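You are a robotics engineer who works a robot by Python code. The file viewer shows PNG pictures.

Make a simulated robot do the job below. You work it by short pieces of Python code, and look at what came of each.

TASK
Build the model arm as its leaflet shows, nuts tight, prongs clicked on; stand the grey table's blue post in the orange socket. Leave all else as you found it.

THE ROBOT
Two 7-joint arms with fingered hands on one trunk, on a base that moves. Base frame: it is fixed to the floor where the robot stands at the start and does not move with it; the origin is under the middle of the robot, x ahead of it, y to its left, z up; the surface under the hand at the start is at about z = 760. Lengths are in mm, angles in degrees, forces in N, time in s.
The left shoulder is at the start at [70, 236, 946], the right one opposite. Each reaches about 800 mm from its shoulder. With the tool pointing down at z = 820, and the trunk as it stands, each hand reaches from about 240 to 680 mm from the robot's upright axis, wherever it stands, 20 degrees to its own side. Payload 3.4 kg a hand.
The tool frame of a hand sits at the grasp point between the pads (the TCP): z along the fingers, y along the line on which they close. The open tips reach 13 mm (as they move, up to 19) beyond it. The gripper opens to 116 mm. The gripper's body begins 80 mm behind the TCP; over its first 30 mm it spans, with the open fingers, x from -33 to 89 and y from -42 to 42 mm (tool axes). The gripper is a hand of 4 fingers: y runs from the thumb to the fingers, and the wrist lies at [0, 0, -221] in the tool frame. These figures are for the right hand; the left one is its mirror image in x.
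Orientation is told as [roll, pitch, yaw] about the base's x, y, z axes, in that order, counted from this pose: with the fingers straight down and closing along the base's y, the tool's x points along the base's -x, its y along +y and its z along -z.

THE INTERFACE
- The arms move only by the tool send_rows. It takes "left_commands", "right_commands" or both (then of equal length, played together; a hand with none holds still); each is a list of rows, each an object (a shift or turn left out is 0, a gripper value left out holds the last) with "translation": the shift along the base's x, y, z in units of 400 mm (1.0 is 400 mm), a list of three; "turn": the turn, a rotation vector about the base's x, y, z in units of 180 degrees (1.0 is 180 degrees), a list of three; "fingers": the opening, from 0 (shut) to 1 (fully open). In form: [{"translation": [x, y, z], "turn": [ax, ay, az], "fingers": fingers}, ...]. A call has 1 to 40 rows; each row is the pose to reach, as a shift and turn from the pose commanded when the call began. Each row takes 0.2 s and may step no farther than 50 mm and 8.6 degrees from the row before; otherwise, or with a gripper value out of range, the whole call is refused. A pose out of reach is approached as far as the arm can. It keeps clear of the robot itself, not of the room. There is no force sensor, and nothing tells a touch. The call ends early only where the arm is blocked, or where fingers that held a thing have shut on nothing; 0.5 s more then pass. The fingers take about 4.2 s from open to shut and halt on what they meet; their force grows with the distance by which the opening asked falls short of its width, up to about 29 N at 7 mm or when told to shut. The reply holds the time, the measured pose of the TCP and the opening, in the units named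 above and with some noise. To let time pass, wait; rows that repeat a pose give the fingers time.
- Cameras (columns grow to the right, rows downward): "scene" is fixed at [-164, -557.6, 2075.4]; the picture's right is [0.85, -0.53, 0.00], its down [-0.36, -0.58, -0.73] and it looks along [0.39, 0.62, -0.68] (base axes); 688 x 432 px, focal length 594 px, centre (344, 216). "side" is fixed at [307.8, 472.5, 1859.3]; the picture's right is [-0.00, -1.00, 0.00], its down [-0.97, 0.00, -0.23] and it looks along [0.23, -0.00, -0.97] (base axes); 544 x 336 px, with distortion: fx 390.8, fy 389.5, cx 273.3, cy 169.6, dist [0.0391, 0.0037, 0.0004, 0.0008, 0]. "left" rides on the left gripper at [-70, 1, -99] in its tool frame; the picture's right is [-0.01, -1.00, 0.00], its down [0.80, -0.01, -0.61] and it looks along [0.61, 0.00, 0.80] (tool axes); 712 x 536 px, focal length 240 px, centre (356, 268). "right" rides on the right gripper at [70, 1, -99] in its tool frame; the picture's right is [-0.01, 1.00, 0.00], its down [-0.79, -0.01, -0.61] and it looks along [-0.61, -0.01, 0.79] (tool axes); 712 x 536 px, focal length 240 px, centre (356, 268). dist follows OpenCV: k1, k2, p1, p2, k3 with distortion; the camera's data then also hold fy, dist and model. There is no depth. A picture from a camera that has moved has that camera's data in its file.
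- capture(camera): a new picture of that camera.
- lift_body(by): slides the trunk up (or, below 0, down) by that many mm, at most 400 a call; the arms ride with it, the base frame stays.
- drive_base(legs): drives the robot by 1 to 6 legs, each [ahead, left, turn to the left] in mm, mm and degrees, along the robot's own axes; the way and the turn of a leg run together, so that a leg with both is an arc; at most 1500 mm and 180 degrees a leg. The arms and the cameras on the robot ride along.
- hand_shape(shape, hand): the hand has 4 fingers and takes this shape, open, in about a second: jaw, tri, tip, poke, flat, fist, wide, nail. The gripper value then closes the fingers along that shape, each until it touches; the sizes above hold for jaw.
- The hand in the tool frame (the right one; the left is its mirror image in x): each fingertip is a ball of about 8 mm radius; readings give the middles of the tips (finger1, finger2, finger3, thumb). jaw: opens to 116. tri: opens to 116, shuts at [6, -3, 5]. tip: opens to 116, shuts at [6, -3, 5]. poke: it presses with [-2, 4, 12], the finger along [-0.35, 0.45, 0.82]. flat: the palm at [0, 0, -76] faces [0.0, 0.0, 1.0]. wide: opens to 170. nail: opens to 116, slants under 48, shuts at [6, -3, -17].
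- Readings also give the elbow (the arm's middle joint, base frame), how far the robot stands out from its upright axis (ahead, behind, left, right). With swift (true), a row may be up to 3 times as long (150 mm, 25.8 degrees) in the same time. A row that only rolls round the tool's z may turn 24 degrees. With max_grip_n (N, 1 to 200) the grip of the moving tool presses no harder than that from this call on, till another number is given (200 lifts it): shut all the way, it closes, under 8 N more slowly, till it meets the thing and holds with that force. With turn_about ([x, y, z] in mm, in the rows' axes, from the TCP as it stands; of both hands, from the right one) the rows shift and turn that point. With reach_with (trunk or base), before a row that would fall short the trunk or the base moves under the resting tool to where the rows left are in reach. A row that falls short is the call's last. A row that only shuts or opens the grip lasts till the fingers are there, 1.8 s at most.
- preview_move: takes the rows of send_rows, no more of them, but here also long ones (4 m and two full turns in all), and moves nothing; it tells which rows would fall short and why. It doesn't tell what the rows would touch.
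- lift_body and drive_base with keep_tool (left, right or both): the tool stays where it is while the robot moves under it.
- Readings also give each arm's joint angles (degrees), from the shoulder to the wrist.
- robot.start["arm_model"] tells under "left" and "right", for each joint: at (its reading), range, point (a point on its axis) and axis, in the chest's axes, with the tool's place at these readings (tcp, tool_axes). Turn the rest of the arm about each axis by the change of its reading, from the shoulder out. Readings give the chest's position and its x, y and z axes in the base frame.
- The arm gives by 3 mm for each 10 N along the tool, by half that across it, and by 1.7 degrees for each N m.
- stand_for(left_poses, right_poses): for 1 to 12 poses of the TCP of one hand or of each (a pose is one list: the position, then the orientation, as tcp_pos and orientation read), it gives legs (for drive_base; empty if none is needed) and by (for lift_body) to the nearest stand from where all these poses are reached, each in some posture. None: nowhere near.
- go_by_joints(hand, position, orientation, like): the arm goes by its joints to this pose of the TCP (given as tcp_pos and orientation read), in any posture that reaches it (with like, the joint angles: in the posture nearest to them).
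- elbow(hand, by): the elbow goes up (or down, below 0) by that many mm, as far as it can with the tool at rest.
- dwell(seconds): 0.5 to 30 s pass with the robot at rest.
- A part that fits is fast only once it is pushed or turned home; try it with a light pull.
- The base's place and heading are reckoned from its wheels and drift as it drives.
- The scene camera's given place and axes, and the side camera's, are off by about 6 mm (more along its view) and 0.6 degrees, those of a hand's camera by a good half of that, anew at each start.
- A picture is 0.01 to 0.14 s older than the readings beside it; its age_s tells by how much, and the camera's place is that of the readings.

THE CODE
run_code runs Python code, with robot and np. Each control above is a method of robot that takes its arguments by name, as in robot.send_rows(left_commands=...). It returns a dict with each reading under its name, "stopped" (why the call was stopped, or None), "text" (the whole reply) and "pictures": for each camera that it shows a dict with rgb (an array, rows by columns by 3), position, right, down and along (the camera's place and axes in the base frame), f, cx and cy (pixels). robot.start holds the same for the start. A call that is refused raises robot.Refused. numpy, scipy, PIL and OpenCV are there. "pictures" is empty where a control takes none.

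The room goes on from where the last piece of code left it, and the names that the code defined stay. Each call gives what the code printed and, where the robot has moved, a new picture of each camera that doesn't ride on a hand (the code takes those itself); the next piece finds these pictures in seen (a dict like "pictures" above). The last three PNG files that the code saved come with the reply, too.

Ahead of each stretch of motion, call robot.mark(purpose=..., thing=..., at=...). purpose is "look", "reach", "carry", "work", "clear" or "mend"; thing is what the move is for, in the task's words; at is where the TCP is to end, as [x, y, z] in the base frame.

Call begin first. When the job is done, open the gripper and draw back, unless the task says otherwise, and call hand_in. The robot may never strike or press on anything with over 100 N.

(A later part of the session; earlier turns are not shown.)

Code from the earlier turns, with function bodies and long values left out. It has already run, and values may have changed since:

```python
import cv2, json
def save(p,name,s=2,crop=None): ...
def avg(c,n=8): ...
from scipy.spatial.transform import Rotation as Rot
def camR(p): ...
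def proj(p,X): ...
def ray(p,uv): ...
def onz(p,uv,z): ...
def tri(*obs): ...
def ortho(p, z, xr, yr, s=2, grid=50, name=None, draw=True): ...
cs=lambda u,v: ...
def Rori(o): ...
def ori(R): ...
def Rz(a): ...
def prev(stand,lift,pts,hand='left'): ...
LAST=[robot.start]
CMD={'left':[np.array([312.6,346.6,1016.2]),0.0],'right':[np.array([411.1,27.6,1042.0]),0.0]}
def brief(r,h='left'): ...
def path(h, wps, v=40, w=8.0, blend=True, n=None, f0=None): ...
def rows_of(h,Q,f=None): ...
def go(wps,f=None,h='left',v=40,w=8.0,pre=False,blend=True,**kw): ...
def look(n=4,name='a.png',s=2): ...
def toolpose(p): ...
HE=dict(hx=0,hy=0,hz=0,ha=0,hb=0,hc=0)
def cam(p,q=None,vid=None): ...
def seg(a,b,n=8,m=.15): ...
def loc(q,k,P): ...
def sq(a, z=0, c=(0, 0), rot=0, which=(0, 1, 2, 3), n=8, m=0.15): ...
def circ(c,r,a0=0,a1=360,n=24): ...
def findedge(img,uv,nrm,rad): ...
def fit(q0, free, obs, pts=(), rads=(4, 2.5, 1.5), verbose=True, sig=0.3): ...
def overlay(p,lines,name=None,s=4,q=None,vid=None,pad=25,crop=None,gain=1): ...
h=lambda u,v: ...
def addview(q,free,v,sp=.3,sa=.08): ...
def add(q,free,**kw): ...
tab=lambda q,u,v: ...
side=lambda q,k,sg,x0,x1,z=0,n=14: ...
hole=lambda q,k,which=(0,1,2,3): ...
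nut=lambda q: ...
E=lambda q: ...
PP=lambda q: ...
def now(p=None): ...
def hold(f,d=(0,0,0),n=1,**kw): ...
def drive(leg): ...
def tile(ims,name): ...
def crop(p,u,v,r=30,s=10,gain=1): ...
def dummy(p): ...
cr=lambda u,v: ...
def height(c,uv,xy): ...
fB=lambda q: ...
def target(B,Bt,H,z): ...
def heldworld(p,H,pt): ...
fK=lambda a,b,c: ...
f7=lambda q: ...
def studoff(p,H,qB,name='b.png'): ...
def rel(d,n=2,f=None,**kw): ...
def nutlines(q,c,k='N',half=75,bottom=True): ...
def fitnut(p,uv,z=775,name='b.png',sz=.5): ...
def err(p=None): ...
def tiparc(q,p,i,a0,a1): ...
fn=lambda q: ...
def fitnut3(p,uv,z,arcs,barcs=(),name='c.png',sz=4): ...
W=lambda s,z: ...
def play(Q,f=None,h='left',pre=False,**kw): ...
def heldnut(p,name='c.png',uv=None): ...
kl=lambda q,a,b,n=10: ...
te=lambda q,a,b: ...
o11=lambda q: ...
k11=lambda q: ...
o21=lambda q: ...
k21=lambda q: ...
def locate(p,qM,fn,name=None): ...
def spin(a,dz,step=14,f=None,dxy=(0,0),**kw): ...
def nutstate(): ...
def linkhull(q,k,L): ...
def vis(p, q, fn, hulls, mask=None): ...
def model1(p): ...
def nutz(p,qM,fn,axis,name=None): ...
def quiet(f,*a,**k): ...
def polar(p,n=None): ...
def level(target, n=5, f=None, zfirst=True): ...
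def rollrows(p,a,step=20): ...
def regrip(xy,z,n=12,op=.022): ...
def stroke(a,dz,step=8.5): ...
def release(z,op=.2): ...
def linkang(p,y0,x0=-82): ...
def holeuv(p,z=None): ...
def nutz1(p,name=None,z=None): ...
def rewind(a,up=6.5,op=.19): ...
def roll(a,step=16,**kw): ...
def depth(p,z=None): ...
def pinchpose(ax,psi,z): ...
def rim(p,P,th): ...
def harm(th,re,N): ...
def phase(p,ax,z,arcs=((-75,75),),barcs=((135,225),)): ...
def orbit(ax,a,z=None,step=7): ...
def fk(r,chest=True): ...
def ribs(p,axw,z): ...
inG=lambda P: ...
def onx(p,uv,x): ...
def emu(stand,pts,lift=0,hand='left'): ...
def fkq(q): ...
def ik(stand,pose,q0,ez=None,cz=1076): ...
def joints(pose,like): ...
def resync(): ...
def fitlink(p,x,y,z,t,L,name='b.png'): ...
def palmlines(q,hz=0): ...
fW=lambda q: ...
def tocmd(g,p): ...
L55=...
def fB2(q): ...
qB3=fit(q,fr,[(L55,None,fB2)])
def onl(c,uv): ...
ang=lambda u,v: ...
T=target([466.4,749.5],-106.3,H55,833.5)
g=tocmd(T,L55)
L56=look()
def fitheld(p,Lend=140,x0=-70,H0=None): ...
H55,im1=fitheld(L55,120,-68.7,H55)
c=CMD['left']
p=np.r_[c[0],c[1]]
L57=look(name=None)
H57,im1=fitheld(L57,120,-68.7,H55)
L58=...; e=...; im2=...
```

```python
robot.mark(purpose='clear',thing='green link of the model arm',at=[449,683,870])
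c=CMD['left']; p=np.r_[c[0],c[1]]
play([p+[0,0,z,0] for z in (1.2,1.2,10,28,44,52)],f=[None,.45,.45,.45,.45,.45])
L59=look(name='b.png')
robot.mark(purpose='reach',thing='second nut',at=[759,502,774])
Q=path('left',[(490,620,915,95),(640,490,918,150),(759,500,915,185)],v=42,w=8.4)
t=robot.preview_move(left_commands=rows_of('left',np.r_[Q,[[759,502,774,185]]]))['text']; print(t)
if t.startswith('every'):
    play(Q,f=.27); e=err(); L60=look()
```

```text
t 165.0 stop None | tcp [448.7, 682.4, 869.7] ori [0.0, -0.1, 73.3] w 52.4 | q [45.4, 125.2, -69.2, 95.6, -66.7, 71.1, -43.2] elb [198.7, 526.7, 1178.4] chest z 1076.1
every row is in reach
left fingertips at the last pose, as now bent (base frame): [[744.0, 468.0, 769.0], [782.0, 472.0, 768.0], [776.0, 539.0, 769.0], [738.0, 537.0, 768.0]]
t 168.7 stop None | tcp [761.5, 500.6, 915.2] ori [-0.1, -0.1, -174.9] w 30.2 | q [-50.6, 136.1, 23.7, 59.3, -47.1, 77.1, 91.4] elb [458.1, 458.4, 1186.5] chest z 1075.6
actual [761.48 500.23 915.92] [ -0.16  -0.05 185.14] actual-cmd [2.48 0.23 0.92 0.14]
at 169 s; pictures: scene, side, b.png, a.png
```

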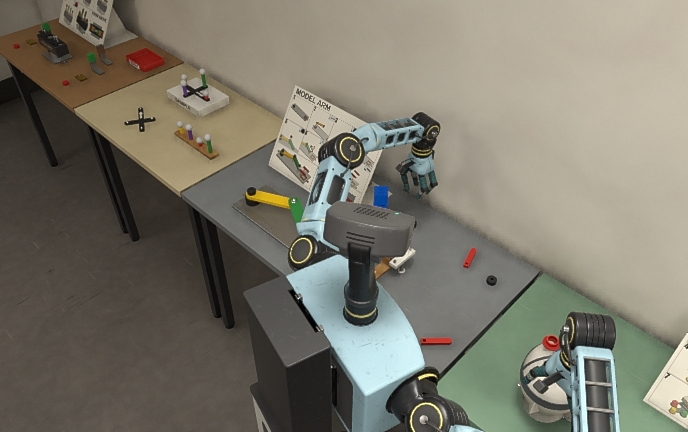

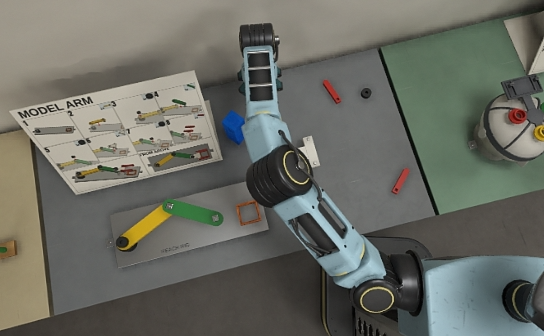

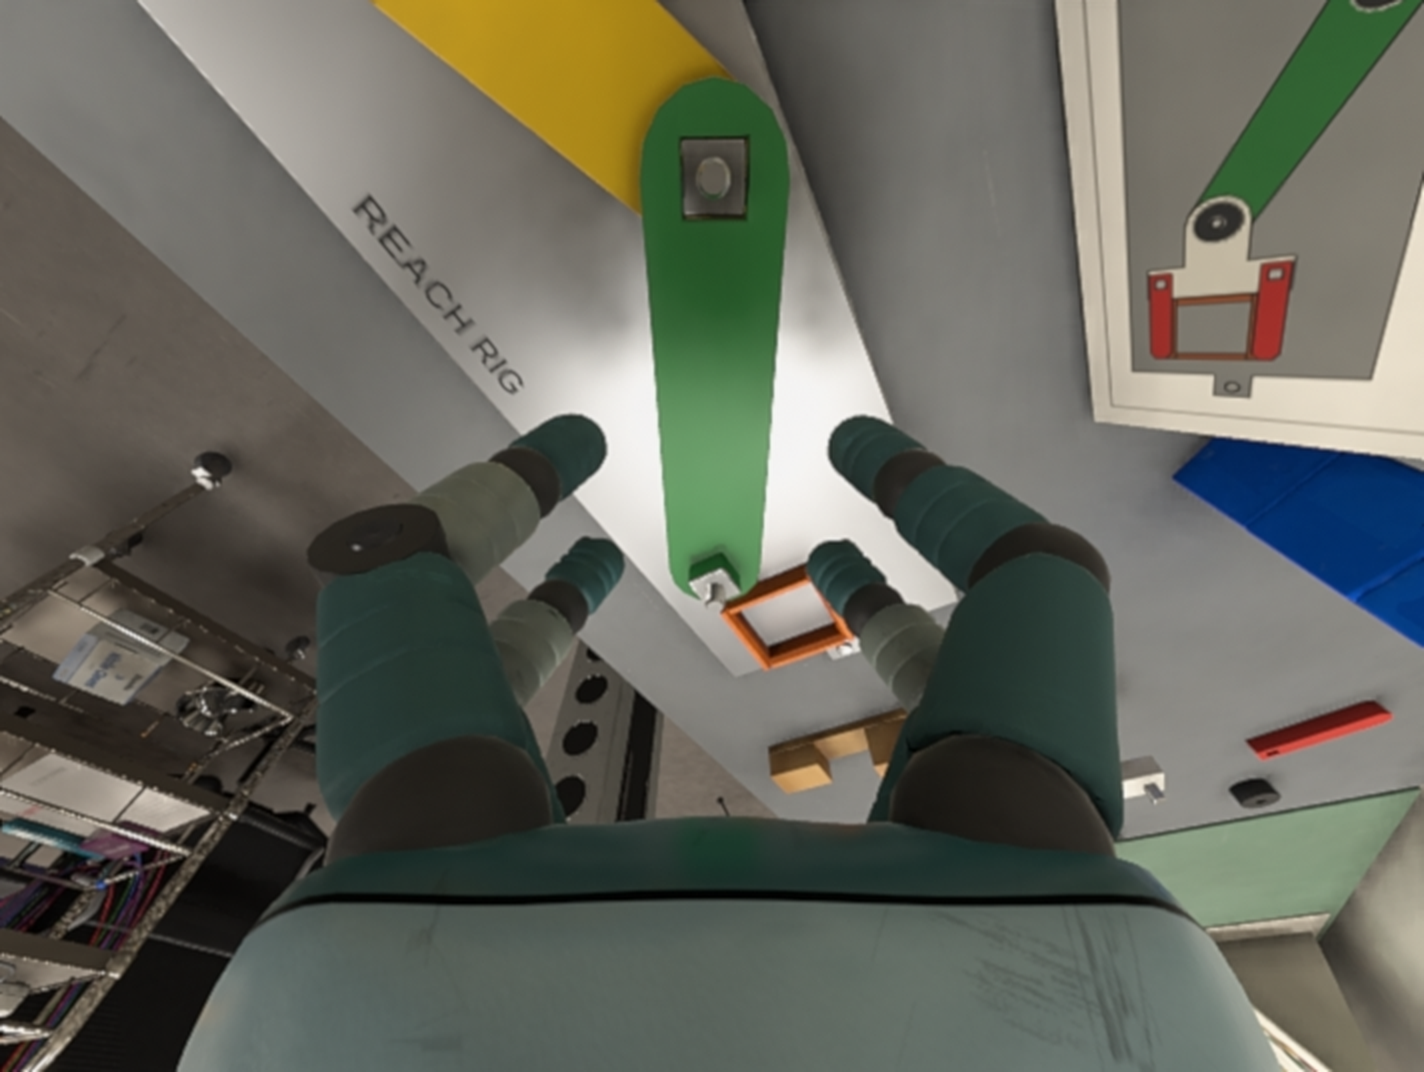

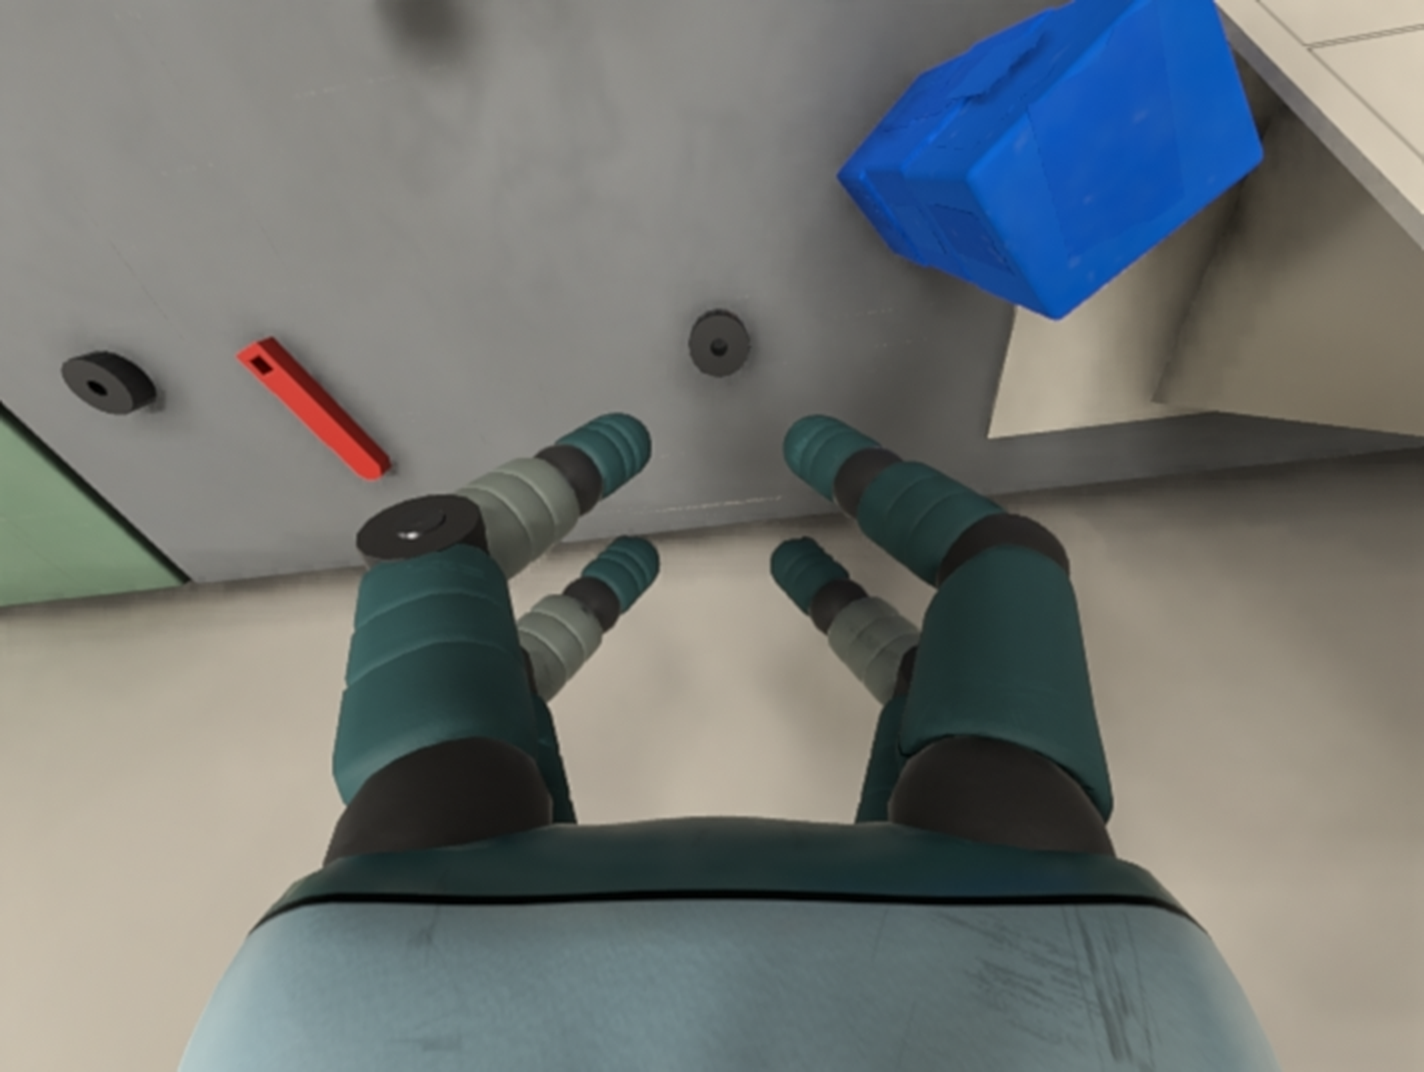

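```python
qN=fitnut(L60,h(718,346),z=774.4,sz=.3); c=cam(L60); t,R=toolpose(L60)
b=[onz(c,h(*u),760) for u in ((836,177),(893,252),(920,78))]; print(np.round(b,1)); zt=height(c,h(968,176),b[0]); print(zt)
PT=[onz(c,h(*u),zt) for u in ((968,176),(1056,321),(1264,156))]; print(np.round(PT,1),[(R.T@(x-[qN['Nx'],qN['Ny'],774])).round() for x in b])
print('nut3',onz(c,h(96,387),774.4),'prong2',onz(c,h(261,364),772),onz(c,h(378,479),772))
g=tocmd([qN['Nx'],qN['Ny'],800,186],L60)
go([g+[0,0,60,0],g],v=30,pre=True)
e=err(); L61=look(); qN=fitnut(L61,proj(cam(L61),[qN['Nx'],qN['Ny'],774.4]),z=774.4,sz=1)
```

```text
Nx=759.47(0.12) Ny=502.07(0.08) Nz=774.39(0.30) Nr=14.50(0.08) nr=4.10(0.07) nh=13.20(0.71)
med px [0.11]
[[688.1 544.7 760. ]
 [712.7 578.2 760. ]
 [654.6 569.3 760. ]]
891.9311798729037
[[686.1 544.6 891.9]
 [711.1 578.  891.9]
 [676.8 603.2 891.9]] [array([-67., -49.,  14.]), array([-40., -80.,  14.]), array([-98., -76.,  14.])]
nut3 [811.30306159 185.40914287 774.4       ] prong2 [791.40787405 273.1772542  772.        ] [855.08420783 310.2670662  772.        ]
t 170.3 stop None | tcp [757.2, 502.5, 797.7] ori [-0.1, -0.2, -174.4] w 30.2 | q [-63.8, 135.7, 23.0, 60.6, -45.7, 62.7, 91.6] elb [477.1, 459.7, 1141.6] chest z 1075.6
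actual [757.75 502.04 798.01] [ -0.21  -0.22 185.52] actual-cmd [ 0.73 -0.17 -1.07 -0.34]
Nx=758.18(0.50) Ny=503.11(0.09) Nz=773.94(0.86) Nr=14.38(0.11) nr=4.09(0.06) nh=14.42(0.39)
med px [0.14]
at 170 s; pictures: scene, side, a.png, b.png
```

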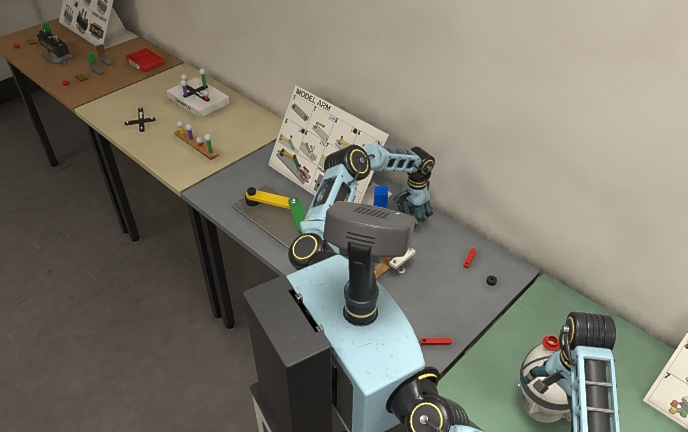

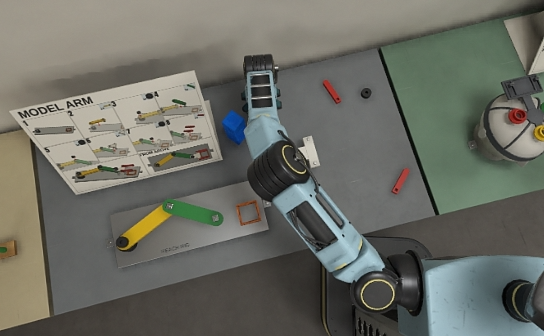

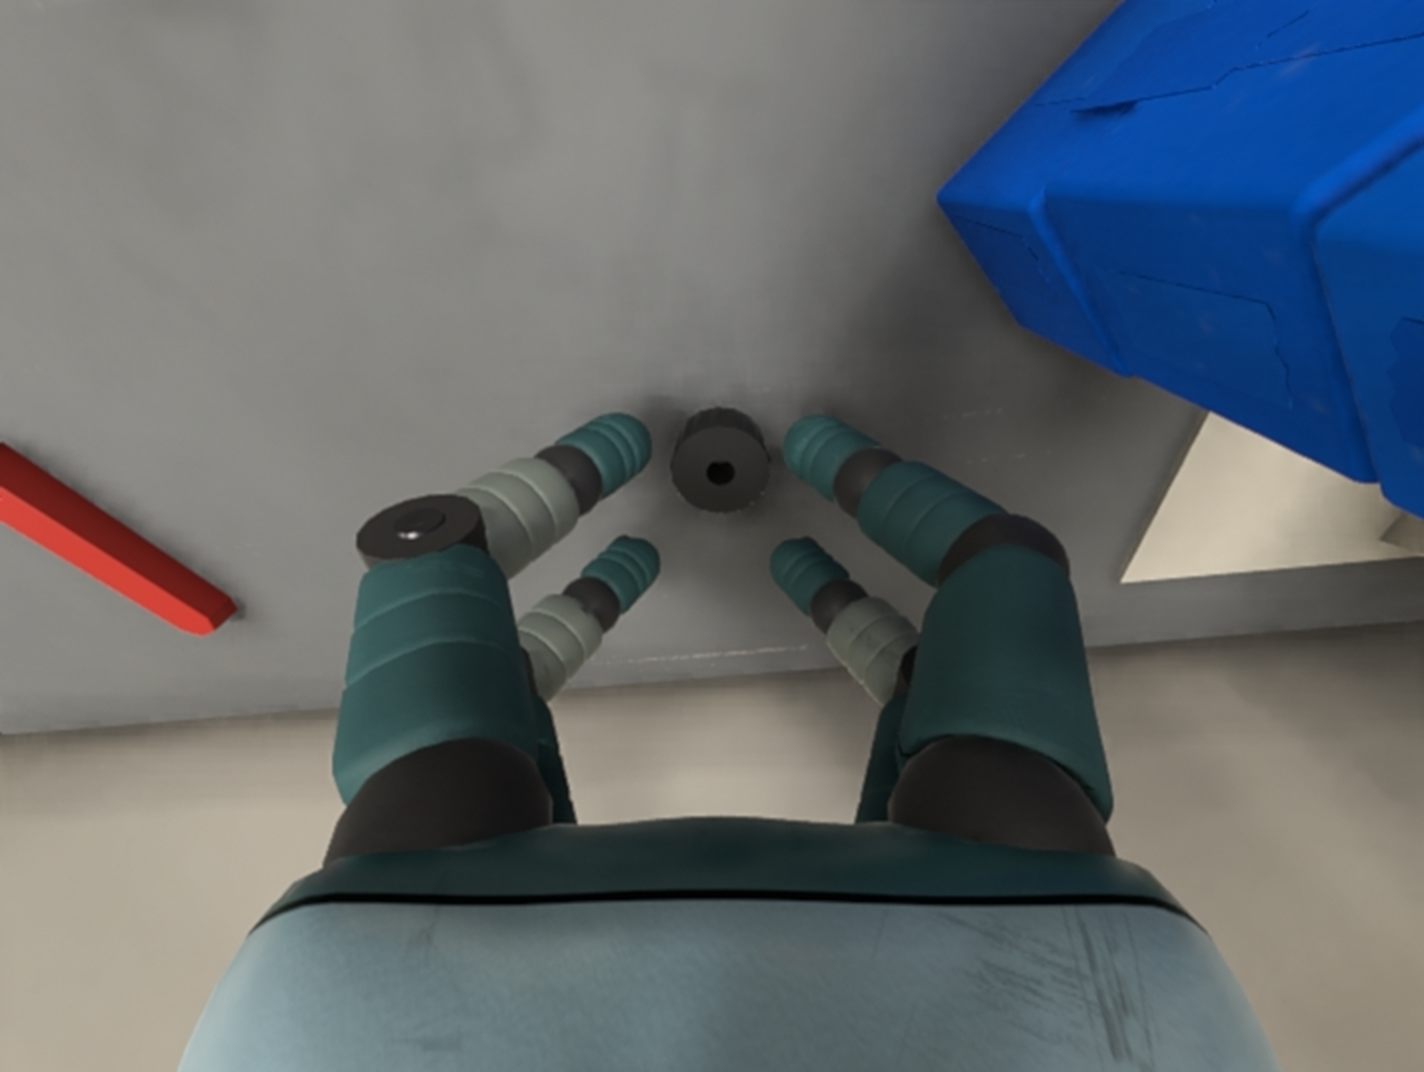

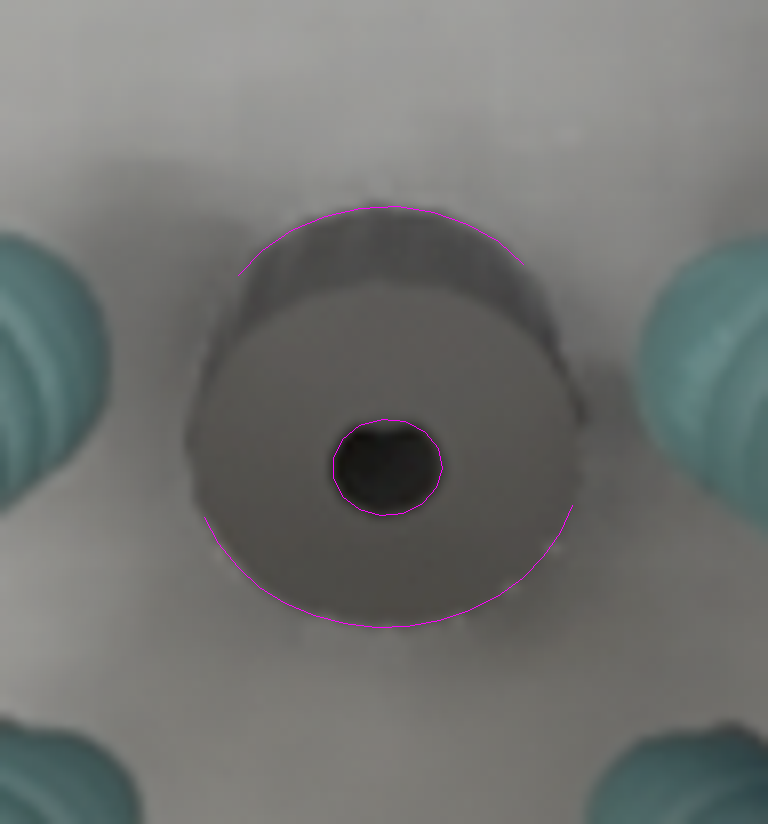

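```python
def picknut(p,qN):
    g=tocmd([qN['Nx'],qN['Ny'],775.2,now(p)[1][2]],p)
    Q=path('left',[g],v=14); play(Q,f=.16,pre=True,max_grip_n=6)
    e=err(); p2=look(name=None); n=fitnut(p2,proj(cam(p2),[qN['Nx'],qN['Ny'],774.2]),z=qN['Nz'],sz=.6)
    g=tocmd([n['Nx'],n['Ny'],773.0,now(p2)[1][2]],p2); d=g[:3]-CMD['left'][0]; print('corr',d)
    assert np.linalg.norm(d)<5
    play([g,g],f=[.11,.022])
    e=err(); p3=look(name=None); print(LAST[-1]['left_fingertips']); tile([crop(p3,358,250,60,7,1.6)],'a.png'); return heldnut(p3)
n=picknut(L61,qN)
```

```text
t 171.6 stop None | tcp [756.3, 504.7, 775.5] ori [-0.1, -0.1, -174.4] w 18.9 | q [-65.9, 139.7, 15.8, 58.7, -36.4, 58.2, 87.4] elb [493.5, 449.9, 1139.4] chest z 1075.4
actual [757.25 505.   775.87] [ -0.18  -0.22 185.67] actual-cmd [ 0.35  1.26 -0.4  -0.19]
Nx=759.89(0.40) Ny=504.73(0.07) Nz=774.22(0.55) Nr=14.72(0.10) nr=4.19(0.05) nh=14.13(0.30)
med px [0.09]
corr [ 1.69741933 -0.57728578 -2.86865023]
t 173.6 stop None | tcp [758.7, 503.8, 772.6] ori [-0.1, -0.1, -174.4] w 7.2 | q [-66.2, 143.0, 10.5, 57.5, -29.2, 56.8, 84.2] elb [497.5, 437.5, 1141.6] chest z 1076.1
actual [759.34 504.08 772.76] [ -0.19  -0.23 185.61] actual-cmd [ 0.74  0.92 -0.64 -0.25]
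[[-18.9, 7.8, 3.3], [18.9, 6.7, 3.2], [19.1, -7.8, 3.2], [-18.7, -9.3, 2.7]]
Nx=-1.12(0.31) Ny=0.41(0.05) Nz=2.85(0.42) Nr=14.50(0.03) nr=4.14(0.03) Np=0.04(0.54) Nq=-1.30(0.78)
med px [0.12]
at 174 s; pictures: scene, side, b.png, a.png, c.png
```

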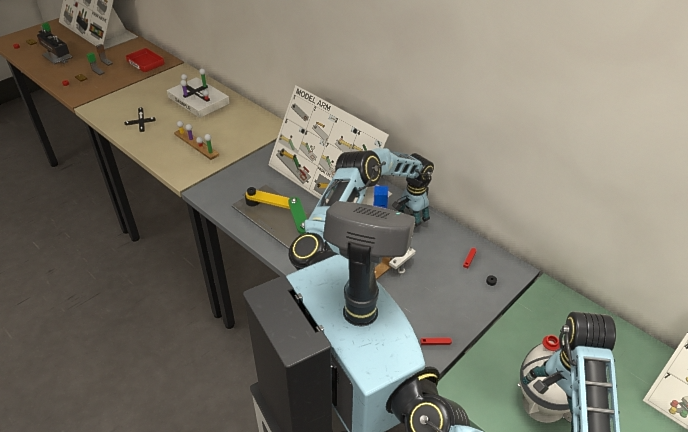

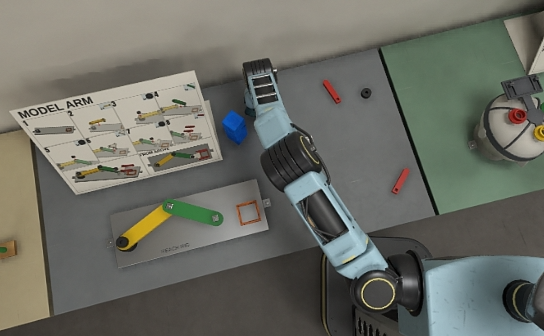

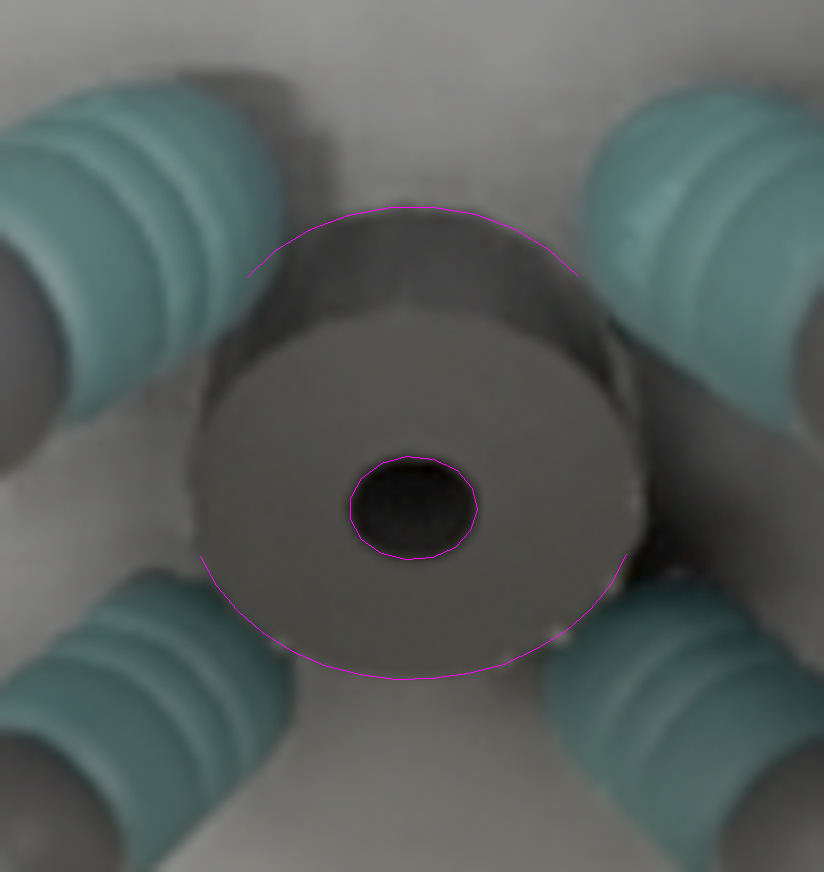

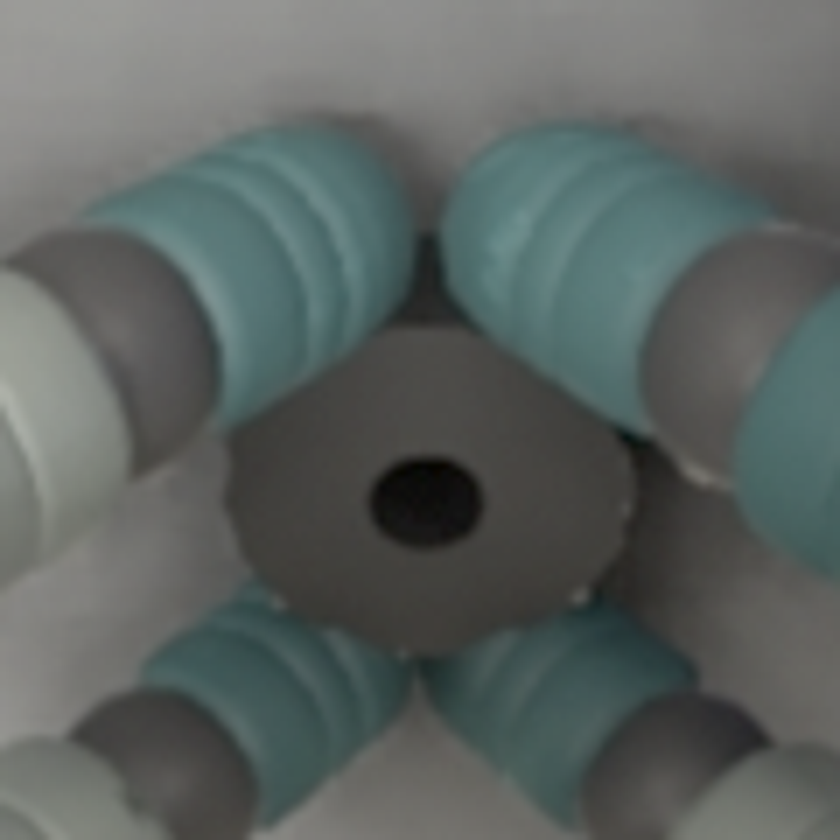

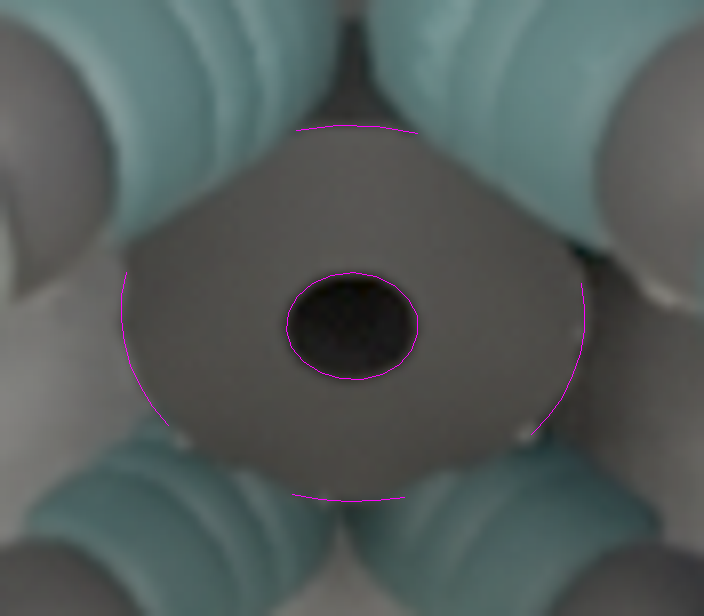

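```python
robot.mark(purpose='carry',thing='second nut',at=[467,749.2,838])
c=CMD['left']; p=np.r_[c[0],c[1]]
Q=path('left',[(p[0],p[1]-2,925,186),(620,500,925,215),(466,748,890,280),(466,748,852,284)],v=36,w=8)
t=robot.preview_move(left_commands=rows_of('left',np.r_[Q,[[466,748,836,120],[466,748,836,-38]]]))['text']; print(t,len(Q))
if t.startswith('every'):
    play(Q); print([l for l in LAST[-1]['text'].split('\n') if 'allow' in l]); e=err(); L62=look(); n62=heldnut(L62)
```

```text
every row is in reach
left fingertips at the last pose, as now bent (base frame): [[487.0, 744.0, 832.0], [457.0, 768.0, 832.0], [447.0, 755.0, 832.0], [476.0, 731.0, 832.0]] 19
t 178.6 stop None | tcp [467.2, 748.7, 852.3] ori [0.3, -0.2, -76.2] w 7.2 | q [8.4, 120.6, -57.8, 72.9, -40.5, 61.9, 147.3] elb [282.7, 531.3, 1196.5] chest z 1076.6
["left joints allow a turn about the tool's z of: [330.0, -70.0]"]
actual [467.08 749.11 852.64] [  0.25  -0.02 283.73] actual-cmd [ 1.08  1.11  0.64 -0.27]
Nx=-0.09(0.29) Ny=0.50(0.04) Nz=1.39(0.39) Nr=14.50(0.03) nr=4.19(0.03) Np=0.73(0.52) Nq=1.03(0.75)
med px [0.12]
at 179 s; pictures: scene, side, a.png, c.png
```

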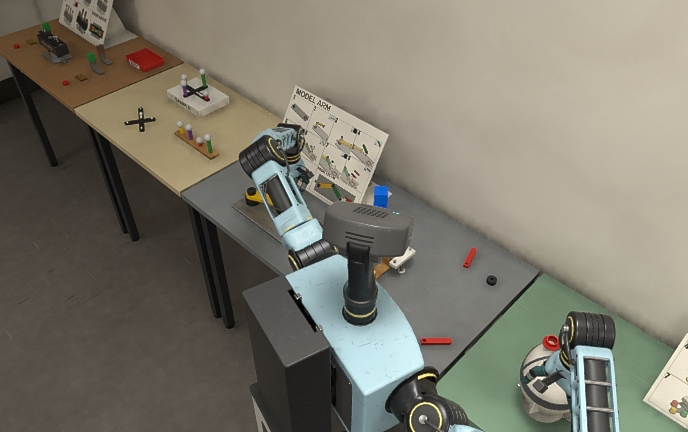

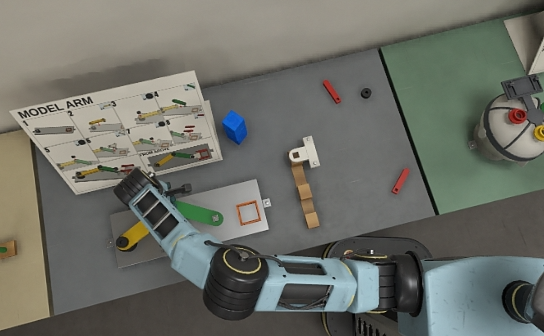

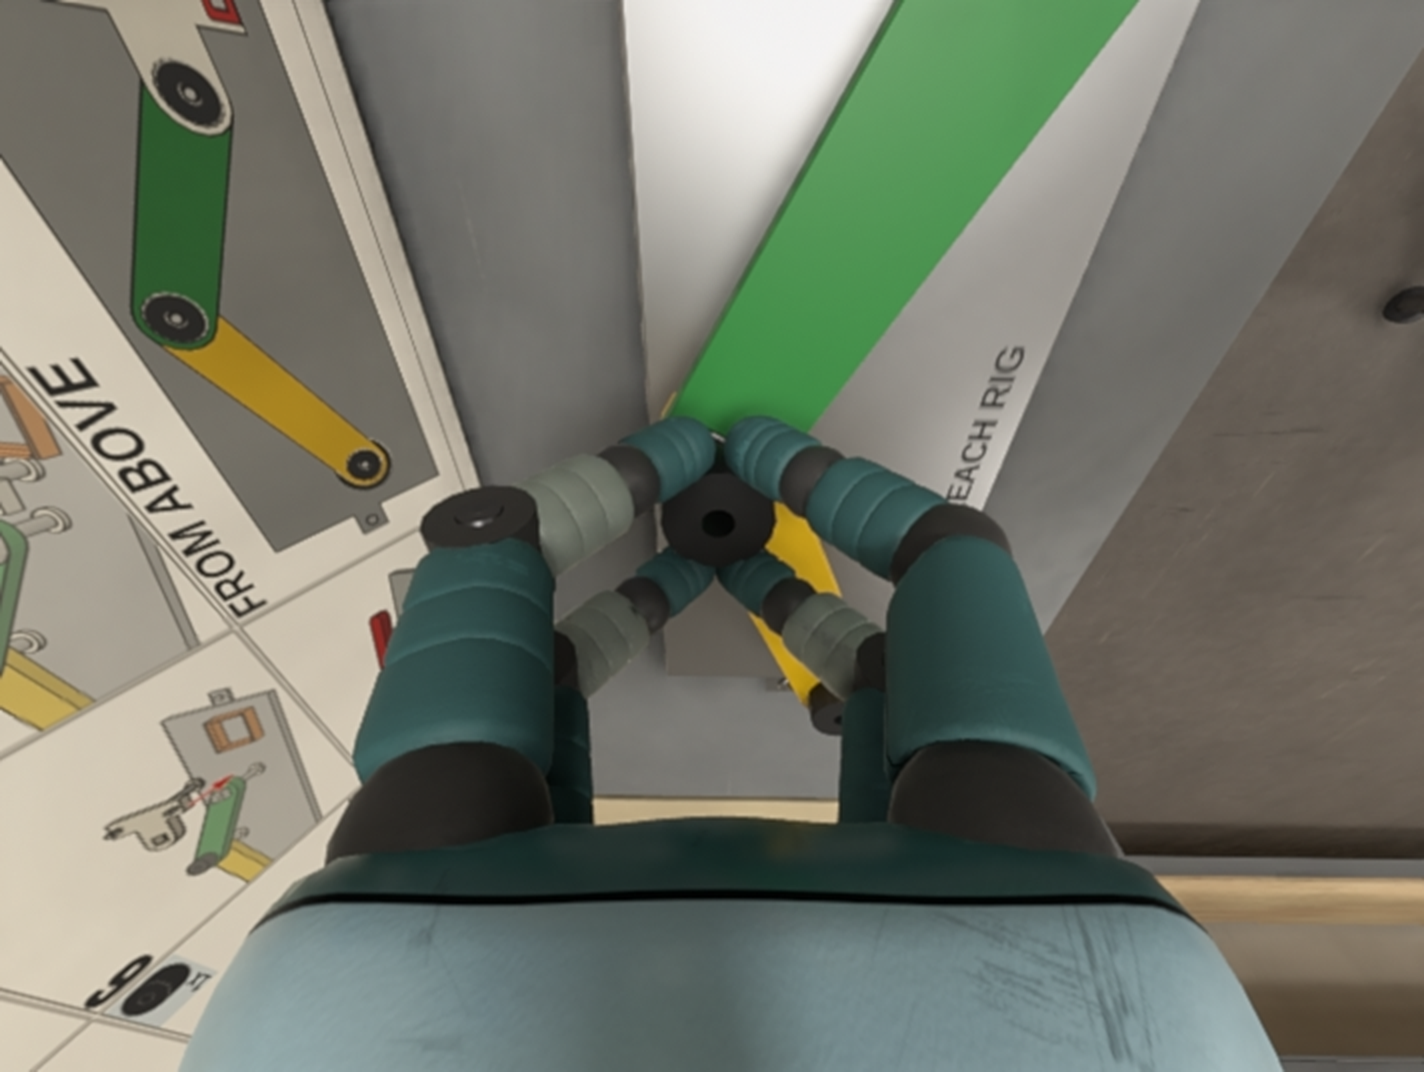

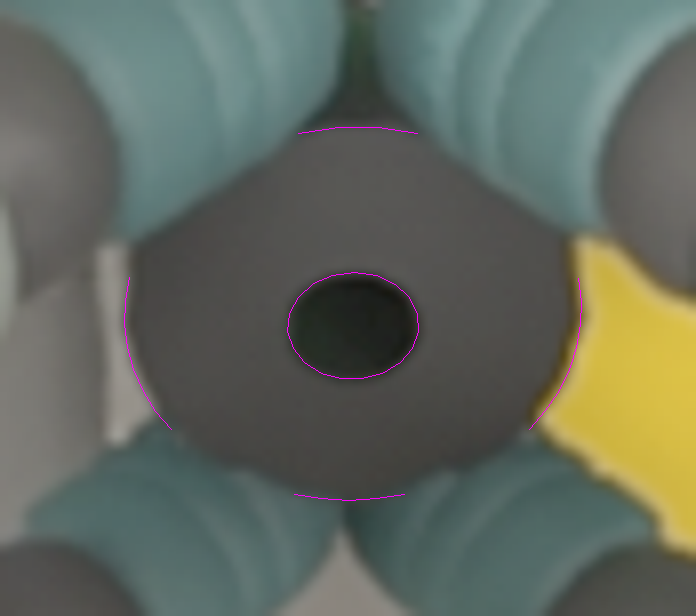

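```python
q=dict(HE); q.update(a=8.34,b=19.07,th=11.1,sr=3.07); fr={}
for v in ('v58','v59','v62'): addview(q,fr,v,.6,.08)
k=onz(cam(L62),h(666,674),768.5)
add(q,fr,Bx=(467,2),By=(749.2,2),Sz=(830,.5),Gx=(467,2),Gy=(749.2,2),Gz=(819.8,1),Gt=(-106.1,1),Yt=(-51.3,1),Yo=(0,.15),Kx=(k[0],10),Ky=(k[1],10),Kz=(768.5,1),Kt=(13.6,1),Kw=(149.8,1))
yl=lambda q,s,a,b,n=14:loc(dict(q,Yx=q['Bx'],Yy=q['By'],Yz=q['Gz']-12),'Y',seg([a,s*q['b']+q['Yo'],0],[b,s*q['b']+q['Yo'],0],n,0))
def lines2(q):
    return [(kl(q,[0,-5],[0,-400],60),(0,1)),(kl(q,[-q['Kw'],-60],[-q['Kw'],-400],50),(0,1)),(kl(q,[-3,0],[-50,0],8),(0,1)),
            (side(q,'G',1,2,122,n=24),()),(side(q,'G',-1,2,122,n=24),()),(yl(q,1,-125,-5,30),(0,)),(yl(q,-1,-125,-5,30),(0,))]
def hulls2(q): return [linkhull(q,'G',130),linkhull(dict(q,Yx=q['Bx'],Yy=q['By'],Yz=q['Gz']-12),'Y',-158)]
MASKO=np.zeros((536,712),np.uint8)
for poly in ([(640,405),(550,405),(490,450),(400,500),(300,530),(310,850),(180,1072),(1290,1072),(1125,850),(1115,570),(980,490),(890,405),(790,405),(780,600),(865,830),(570,830),(650,600)],):
    cv2.fillPoly(MASKO,[(np.array(poly)/2).astype(np.int32)],1)
MASKO=cv2.dilate(MASKO,np.ones((7,7),np.uint8))
st=lambda q:[circ([q['Bx'],q['By'],q['Sz']],q['sr'],n=16)]
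obs=[(L58,'v58',vis(L58,q,lines2,hulls2(q),MASKO)),(L58,'v58',lambda q:hole(q,'G')),(L59,'v59',vis(L59,q,lines2,hulls2(q),MASKO)),(L59,'v59',lambda q:hole(q,'G')),(L62,'v62',vis(L62,q,lines2,hulls2(q)))]
SP=lambda q:[q['Bx'],q['By'],q['Sz']]
pts=[(L58,'v58',SP,np.array([357-45+350/8,92-45+386/8]))]*4+[(L59,'v59',SP,h(713,178))]*2
q2=fit(q,fr,obs,pts,rads=(5,3,2,1.5))
overlay(L62,obs[-1][2](q2),'a.png',q=q2,vid='v62'); overlay(L59,obs[2][2](q2)+hole(q2,'G')+st(q2),'b.png',q=q2,vid='v59')
t=toolpose(L62)[0]+[q2['v62x'],q2['v62y'],q2['v62z']]; D=np.array(SP(q2))-t; print('stud - tcp',D)
```

```text
v58x=0.30(0.34) v58y=0.40(0.35) v58z=-0.57(0.33) v58a=-0.01(0.06) v58b=0.15(0.06) v58c=0.14(0.05) v59x=-0.75(0.34) v59y=-0.76(0.35) v59z=0.66(0.34) v59a=-0.11(0.06) v59b=-0.11(0.06) v59c=-0.06(0.05) v62x=0.47(0.35) v62y=0.29(0.39) v62z=0.19(0.34) v62a=-0.11(0.07) v62b=-0.06(0.07) v62c=-0.07(0.06) Bx=466.78(0.34) By=749.96(0.35) Sz=830.01(0.50) Gx=467.04(0.34) Gy=749.34(0.35) Gz=819.90(0.33) Gt=-105.97(0.05) Yt=-51.29(0.09) Yo=0.03(0.07) Kx=451.44(2.38) Ky=929.68(9.72) Kz=767.57(0.65) Kt=13.55(0.06) Kw=151.26(0.52)
med px [0.17, 0.44, 0.13, 0.62, 0.1, 0.05, 0.05, 0.05, 0.05, 0.76, 0.76]
stud - tcp [ -0.65377513   0.14486458 -23.15791655]
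at 179 s; pictures: a.png, b.png
```

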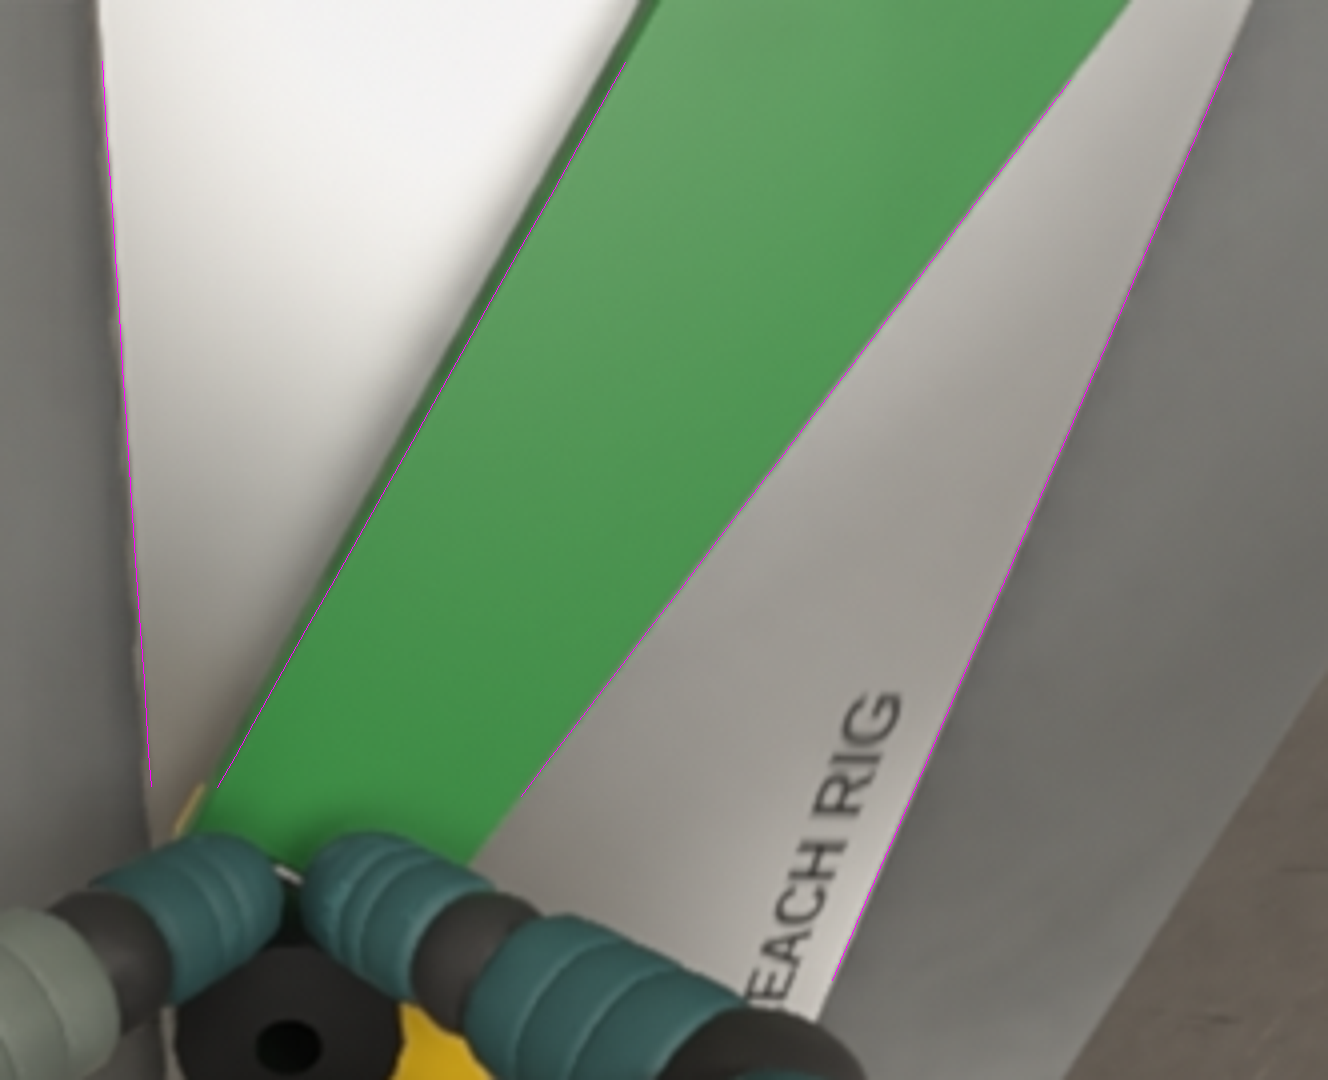

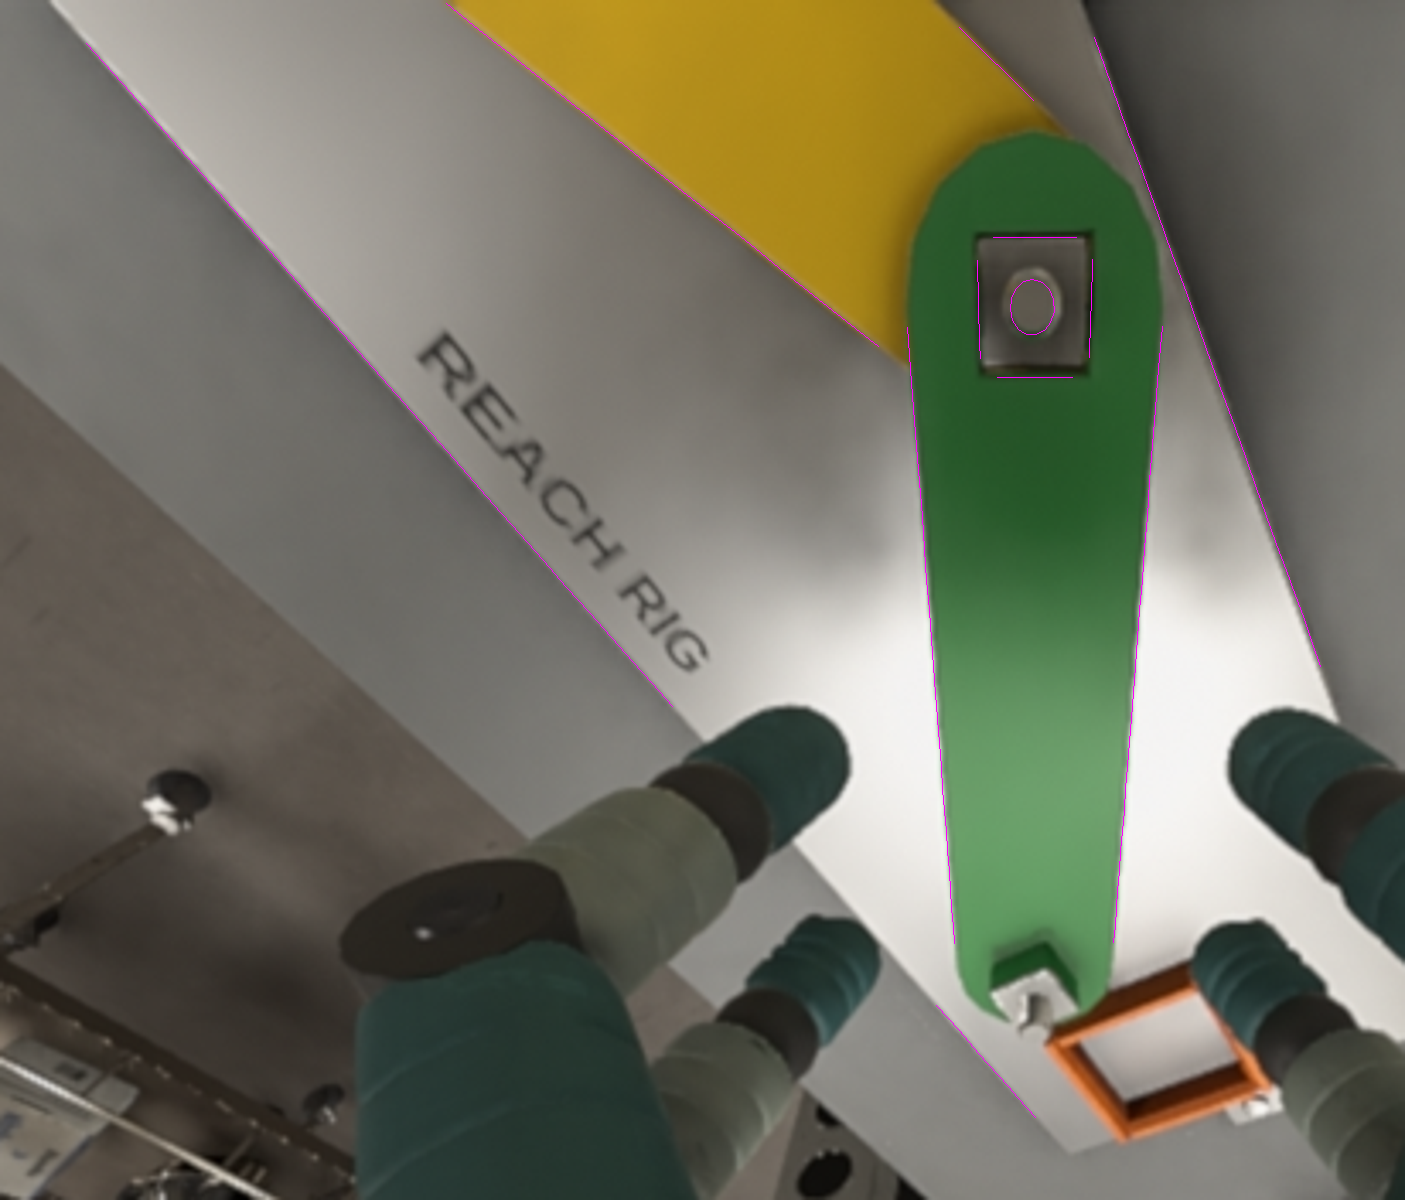

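```python
def state(p,qM,lines,hulls,ax,z=None,link='G',name=None,mask=None):
    q={k:v for k,v in qM.items() if k[0]!='v'}; fr={}; addview(q,fr,'vv',.7,.08); fr[link+'t']=2
    fn=vis(p,q,lines,hulls(q),mask); q=fit(q,fr,[(p,'vv',fn)],rads=(4,2.5,1.5),verbose=False)
    if name: overlay(p,fn(q),name,q=q,vid='vv')
    t,R=toolpose(p); t=t+[q['vvx'],q['vvy'],q['vvz']]; c=cam(p,q,'vv'); uv=holeuv(p,z); zz=height(c,uv,ax); out=dict(t=t,z=zz,q=q)
    s=f"tcp seen {t.round(2)} cmd {p['cmd'][0].round(2)} nut top (on axis) {zz:.2f} link {q[link+'t']:.2f}"
    if z is None:
        n=quiet(heldnut,p); Rn=Rot.from_euler('yx',[n['Np']*.7,n['Nq']*.7],degrees=True).as_matrix(); b=t+R@Rori([0,0,180]).T@(np.array([n['Nx'],n['Ny'],n['Nz']])+Rn@[0,0,-14.3])
        out.update(n=n,b=b); s+=f" | in hand {np.round([n[k] for k in ('Nx','Ny','Nz','Np','Nq')],2)} bottom-axis {(b[:2]-ax).round(2)} bottom z {b[2]:.2f}"
    print(s); return out
AX2=np.array([q2['Bx'],q2['By']]); st2=lambda p,z=None,**k:state(p,q2,lines2,hulls2,AX2,z,**k)
s=st2(L62); d=AX2-s['b'][:2]; dz=831.3-s['b'][2]
c=CMD['left']; p=np.r_[c[0],c[1]]; play([p+[d[0],d[1],dz*k,0] for k in (.3,.65,.9,1)])
L63=look(name=None); s=st2(L63); d=AX2-s['b'][:2]
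if np.linalg.norm(d)<2:
    c=CMD['left']; p=np.r_[c[0],c[1]]; dz=826.5-s['b'][2]; play([p+[d[0],d[1],dz*k,0] for k in (.1,.4,.7,1)])
    e=err(); L64=look(name=None); s=st2(L64); print(LAST[-1]['left_fingertips'])
```

```text
tcp seen [467.47 749.99 853.25] cmd [466. 748. 852.] nut top (on axis) 854.35 link -106.05 | in hand [-0.09  0.5   1.39  0.73  1.03] bottom-axis [ 0.13 -0.33] bottom z 840.34
t 179.5 stop None | tcp [466.9, 750.6, 843.2] ori [0.3, -0.2, -76.2] w 7.2 | q [8.1, 119.6, -58.1, 72.6, -40.7, 61.0, 147.2] elb [286.7, 537.3, 1193.6] chest z 1076.6
tcp seen [466.98 750.81 844.21] cmd [465.87 748.33 842.96] nut top (on axis) 846.61 link -106.02 | in hand [-0.2   0.5   1.58  0.03  1.29] bottom-axis [-0.41  0.47] bottom z 831.49
t 180.9 stop None | tcp [467.1, 749.5, 837.4] ori [0.3, -0.1, -76.2] w 7.5 | q [7.8, 119.1, -58.1, 72.7, -40.9, 60.4, 147.5] elb [288.8, 534.0, 1190.9] chest z 1076.6
actual [467.69 750.   838.39] [  0.23  -0.02 283.77] actual-cmd [ 1.41  2.14  0.42 -0.23]
tcp seen [467.74 750.6  838.94] cmd [466.28 747.85 837.96] nut top (on axis) 841.10 link -106.00 | in hand [-0.19  0.12  1.9   0.11  0.21] bottom-axis [0.91 0.4 ] bottom z 826.54
[[-18.9, 7.8, 3.3], [18.9, 6.7, 3.2], [19.1, -7.8, 3.2], [-19.0, -9.2, 3.8]]
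at 181 s; pictures: scene, side, c.png
```

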